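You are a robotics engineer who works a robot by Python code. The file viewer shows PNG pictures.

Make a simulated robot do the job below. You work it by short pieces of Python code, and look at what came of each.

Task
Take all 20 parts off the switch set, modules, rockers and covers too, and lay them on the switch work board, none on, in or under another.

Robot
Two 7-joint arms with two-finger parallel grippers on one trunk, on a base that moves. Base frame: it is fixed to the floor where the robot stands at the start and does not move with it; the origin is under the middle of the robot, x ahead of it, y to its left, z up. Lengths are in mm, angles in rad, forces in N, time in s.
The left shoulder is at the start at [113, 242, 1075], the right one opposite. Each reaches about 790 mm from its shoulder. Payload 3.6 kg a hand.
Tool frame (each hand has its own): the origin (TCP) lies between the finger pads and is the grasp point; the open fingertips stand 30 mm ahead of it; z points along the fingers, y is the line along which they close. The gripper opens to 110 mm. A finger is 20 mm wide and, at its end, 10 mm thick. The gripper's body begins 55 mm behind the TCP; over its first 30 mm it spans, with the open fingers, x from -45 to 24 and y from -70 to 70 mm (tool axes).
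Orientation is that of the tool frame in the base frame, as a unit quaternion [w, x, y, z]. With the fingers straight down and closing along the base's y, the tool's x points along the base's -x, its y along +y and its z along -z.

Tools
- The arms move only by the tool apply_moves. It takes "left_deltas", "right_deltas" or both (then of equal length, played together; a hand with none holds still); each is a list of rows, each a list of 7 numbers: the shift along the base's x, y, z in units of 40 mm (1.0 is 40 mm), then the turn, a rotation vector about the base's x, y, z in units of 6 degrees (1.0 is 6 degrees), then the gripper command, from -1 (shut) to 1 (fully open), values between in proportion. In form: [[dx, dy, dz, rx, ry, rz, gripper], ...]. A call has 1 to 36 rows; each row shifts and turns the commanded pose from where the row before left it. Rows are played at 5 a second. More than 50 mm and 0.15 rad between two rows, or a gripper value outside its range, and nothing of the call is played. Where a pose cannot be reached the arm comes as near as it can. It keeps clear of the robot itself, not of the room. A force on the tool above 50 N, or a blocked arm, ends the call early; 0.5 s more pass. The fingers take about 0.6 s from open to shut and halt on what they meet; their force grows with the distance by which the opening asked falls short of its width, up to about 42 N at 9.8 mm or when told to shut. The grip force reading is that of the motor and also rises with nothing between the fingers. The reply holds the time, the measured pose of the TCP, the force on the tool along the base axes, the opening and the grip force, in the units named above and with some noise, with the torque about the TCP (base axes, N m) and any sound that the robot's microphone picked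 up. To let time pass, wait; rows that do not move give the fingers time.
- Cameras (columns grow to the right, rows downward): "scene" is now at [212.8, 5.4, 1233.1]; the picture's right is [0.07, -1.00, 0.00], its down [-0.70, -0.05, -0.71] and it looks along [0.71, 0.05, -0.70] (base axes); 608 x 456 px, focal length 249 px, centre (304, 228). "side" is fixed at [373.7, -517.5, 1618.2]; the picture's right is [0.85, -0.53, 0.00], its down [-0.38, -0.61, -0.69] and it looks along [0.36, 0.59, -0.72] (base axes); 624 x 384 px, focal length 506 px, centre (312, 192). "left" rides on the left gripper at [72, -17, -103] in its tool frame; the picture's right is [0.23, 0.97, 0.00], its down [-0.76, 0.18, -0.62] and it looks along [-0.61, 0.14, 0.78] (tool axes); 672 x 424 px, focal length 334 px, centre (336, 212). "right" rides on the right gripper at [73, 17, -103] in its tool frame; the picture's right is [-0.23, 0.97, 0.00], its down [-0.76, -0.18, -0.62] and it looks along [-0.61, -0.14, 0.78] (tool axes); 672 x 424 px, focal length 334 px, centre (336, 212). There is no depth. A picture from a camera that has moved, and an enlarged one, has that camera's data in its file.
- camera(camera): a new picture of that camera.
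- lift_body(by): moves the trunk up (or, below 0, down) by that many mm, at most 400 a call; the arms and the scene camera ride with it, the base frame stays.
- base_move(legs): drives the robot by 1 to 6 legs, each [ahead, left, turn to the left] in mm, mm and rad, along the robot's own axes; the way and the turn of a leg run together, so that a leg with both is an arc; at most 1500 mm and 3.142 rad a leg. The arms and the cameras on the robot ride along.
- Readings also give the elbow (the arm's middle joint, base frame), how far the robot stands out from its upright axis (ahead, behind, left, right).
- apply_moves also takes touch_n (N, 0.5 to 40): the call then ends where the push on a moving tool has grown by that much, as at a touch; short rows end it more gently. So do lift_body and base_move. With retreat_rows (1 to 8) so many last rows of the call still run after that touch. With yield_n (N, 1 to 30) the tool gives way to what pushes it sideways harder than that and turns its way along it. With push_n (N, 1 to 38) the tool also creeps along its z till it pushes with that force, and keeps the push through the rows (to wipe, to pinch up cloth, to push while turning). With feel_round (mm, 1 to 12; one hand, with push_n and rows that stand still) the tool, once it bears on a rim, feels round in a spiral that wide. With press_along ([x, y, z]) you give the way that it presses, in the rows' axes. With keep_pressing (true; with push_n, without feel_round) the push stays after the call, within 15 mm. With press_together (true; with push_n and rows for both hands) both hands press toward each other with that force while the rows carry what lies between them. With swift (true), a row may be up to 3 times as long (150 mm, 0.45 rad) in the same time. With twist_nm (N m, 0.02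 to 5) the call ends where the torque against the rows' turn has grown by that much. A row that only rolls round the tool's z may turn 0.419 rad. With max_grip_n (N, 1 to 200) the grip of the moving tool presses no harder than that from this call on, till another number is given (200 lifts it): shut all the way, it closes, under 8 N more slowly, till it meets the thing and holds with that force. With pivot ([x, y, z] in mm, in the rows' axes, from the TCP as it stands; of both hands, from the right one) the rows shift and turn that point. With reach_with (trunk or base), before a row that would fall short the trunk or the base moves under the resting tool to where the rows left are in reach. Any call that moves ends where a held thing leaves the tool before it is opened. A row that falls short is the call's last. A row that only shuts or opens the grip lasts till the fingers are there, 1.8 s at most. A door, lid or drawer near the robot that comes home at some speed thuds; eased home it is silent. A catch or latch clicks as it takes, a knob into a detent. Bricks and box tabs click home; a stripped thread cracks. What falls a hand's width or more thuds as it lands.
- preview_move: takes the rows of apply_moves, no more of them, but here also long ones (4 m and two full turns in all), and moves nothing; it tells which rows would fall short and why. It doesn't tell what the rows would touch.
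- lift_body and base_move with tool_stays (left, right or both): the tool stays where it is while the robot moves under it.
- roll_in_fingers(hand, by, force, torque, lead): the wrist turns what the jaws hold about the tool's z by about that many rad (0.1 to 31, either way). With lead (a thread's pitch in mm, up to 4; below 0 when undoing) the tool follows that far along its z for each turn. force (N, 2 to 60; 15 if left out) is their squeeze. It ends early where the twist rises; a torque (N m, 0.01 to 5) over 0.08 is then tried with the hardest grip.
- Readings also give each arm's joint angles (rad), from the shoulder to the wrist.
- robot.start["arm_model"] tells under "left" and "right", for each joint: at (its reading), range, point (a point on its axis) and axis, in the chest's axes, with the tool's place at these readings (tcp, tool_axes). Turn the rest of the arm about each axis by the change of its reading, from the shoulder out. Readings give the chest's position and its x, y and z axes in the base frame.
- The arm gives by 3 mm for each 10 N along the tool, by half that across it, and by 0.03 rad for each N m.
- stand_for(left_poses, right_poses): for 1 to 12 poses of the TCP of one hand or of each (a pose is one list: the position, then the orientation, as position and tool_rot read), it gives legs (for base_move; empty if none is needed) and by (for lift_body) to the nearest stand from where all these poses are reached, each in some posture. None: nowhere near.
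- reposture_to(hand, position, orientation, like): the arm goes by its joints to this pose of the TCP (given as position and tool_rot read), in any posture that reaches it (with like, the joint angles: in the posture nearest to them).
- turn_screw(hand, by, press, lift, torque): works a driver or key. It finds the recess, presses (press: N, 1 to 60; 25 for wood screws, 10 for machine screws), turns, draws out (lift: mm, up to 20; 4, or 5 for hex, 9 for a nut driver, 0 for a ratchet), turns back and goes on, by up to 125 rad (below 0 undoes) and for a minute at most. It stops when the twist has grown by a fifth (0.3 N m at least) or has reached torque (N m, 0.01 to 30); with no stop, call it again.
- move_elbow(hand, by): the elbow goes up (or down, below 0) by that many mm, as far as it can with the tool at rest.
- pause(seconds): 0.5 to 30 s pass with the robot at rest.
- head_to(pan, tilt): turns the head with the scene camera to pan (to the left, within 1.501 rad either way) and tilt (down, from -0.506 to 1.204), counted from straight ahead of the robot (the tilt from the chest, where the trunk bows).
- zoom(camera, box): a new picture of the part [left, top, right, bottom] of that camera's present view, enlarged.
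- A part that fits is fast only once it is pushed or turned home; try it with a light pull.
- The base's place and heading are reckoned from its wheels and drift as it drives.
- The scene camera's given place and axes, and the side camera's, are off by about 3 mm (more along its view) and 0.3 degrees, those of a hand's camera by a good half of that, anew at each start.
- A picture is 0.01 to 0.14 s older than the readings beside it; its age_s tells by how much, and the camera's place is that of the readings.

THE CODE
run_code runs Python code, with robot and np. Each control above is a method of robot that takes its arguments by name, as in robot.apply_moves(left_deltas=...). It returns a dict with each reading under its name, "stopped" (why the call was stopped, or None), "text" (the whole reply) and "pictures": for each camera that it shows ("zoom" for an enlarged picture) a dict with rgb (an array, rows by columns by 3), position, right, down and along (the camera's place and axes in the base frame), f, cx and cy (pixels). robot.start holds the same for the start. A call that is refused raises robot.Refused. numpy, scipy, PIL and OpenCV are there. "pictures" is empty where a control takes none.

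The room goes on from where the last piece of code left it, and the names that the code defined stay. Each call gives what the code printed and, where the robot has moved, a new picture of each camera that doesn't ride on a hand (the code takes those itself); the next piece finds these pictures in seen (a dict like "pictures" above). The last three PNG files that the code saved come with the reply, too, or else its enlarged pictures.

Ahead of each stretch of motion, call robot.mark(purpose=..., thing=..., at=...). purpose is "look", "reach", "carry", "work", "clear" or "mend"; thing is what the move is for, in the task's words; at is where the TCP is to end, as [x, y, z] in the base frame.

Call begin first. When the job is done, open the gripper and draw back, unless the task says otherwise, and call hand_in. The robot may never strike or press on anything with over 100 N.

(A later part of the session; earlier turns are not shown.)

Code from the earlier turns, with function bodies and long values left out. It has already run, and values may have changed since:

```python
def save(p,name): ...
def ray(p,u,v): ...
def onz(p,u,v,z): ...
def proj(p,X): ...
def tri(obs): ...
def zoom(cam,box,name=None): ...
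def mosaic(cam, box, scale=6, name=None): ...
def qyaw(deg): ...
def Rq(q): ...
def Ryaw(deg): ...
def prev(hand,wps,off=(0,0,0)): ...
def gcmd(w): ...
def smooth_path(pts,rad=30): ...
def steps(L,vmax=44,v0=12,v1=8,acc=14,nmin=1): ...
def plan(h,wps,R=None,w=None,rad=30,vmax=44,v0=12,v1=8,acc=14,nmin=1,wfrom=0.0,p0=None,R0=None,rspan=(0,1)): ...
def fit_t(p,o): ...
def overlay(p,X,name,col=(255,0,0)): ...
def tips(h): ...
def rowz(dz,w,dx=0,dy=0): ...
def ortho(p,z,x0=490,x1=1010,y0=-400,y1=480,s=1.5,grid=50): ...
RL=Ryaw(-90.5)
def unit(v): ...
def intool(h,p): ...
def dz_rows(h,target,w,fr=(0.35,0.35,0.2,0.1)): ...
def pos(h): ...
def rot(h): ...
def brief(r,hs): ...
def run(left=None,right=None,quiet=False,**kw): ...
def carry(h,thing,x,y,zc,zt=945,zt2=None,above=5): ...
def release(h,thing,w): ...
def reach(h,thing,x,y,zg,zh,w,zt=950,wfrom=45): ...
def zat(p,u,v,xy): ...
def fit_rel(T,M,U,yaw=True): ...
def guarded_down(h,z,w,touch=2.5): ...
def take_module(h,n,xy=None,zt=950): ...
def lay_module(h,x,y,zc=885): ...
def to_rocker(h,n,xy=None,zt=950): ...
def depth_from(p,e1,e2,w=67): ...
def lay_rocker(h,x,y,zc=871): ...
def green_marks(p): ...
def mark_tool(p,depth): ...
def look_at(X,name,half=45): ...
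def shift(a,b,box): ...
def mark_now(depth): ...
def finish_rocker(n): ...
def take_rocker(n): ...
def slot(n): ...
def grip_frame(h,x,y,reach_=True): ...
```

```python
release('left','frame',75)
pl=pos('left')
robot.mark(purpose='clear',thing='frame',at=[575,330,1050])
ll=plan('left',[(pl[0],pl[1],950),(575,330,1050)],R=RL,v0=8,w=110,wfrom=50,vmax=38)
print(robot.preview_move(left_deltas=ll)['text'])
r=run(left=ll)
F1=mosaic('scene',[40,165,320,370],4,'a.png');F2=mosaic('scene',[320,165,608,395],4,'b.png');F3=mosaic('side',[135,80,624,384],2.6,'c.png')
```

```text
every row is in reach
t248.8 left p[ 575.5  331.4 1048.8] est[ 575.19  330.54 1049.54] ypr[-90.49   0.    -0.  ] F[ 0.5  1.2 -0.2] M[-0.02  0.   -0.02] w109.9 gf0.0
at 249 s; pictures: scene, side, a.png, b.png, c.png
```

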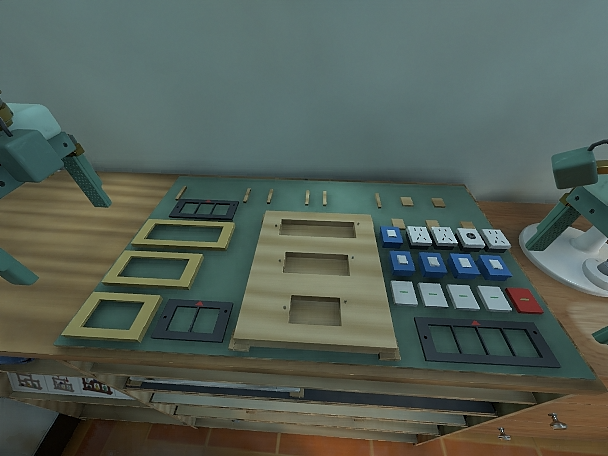

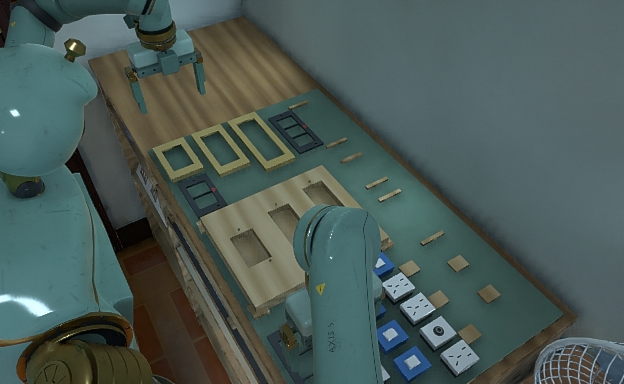

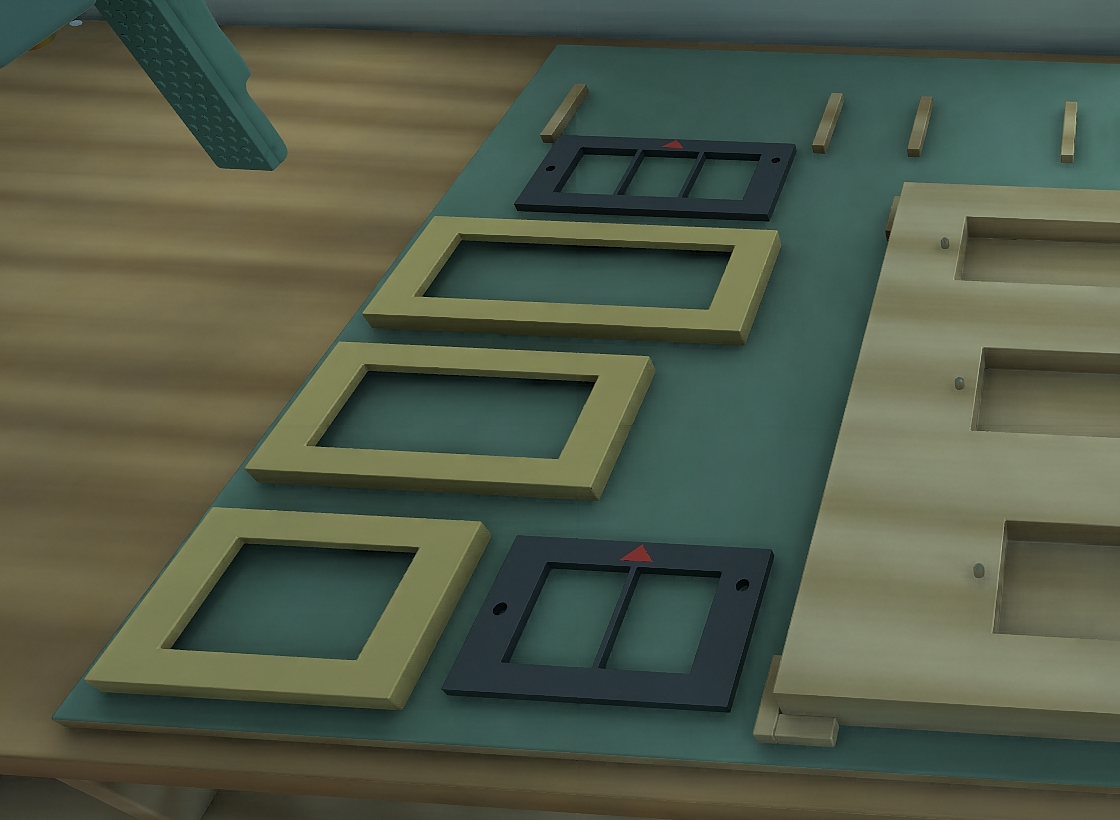

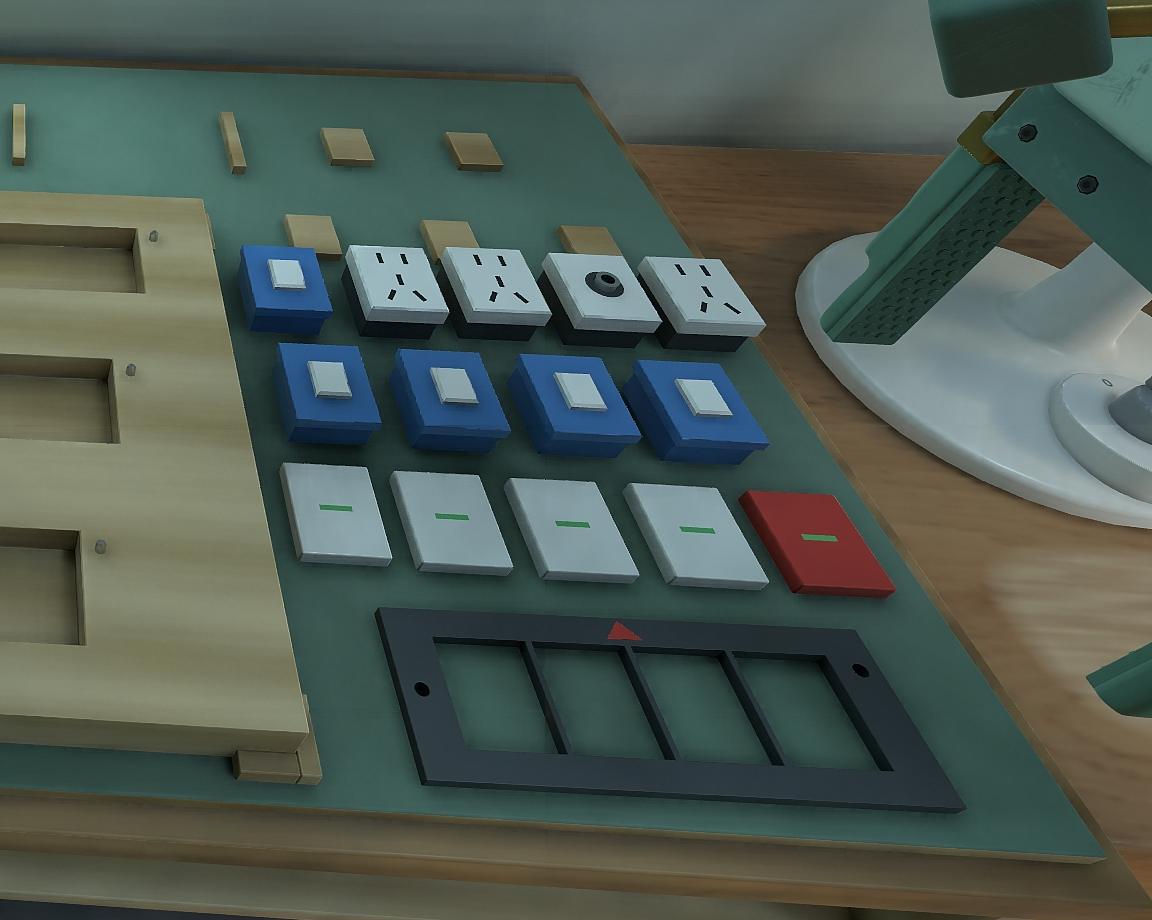

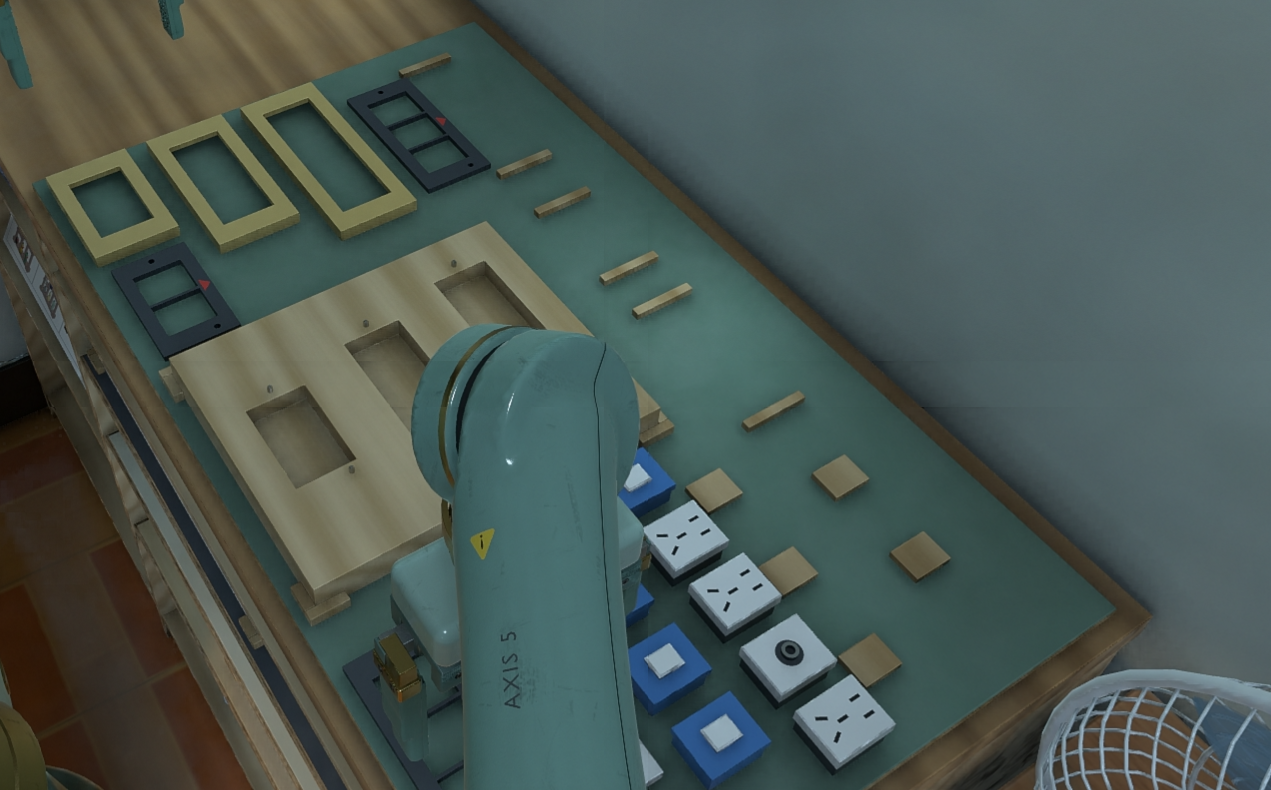

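Request:
hand_in()

```text
Handed in.
```

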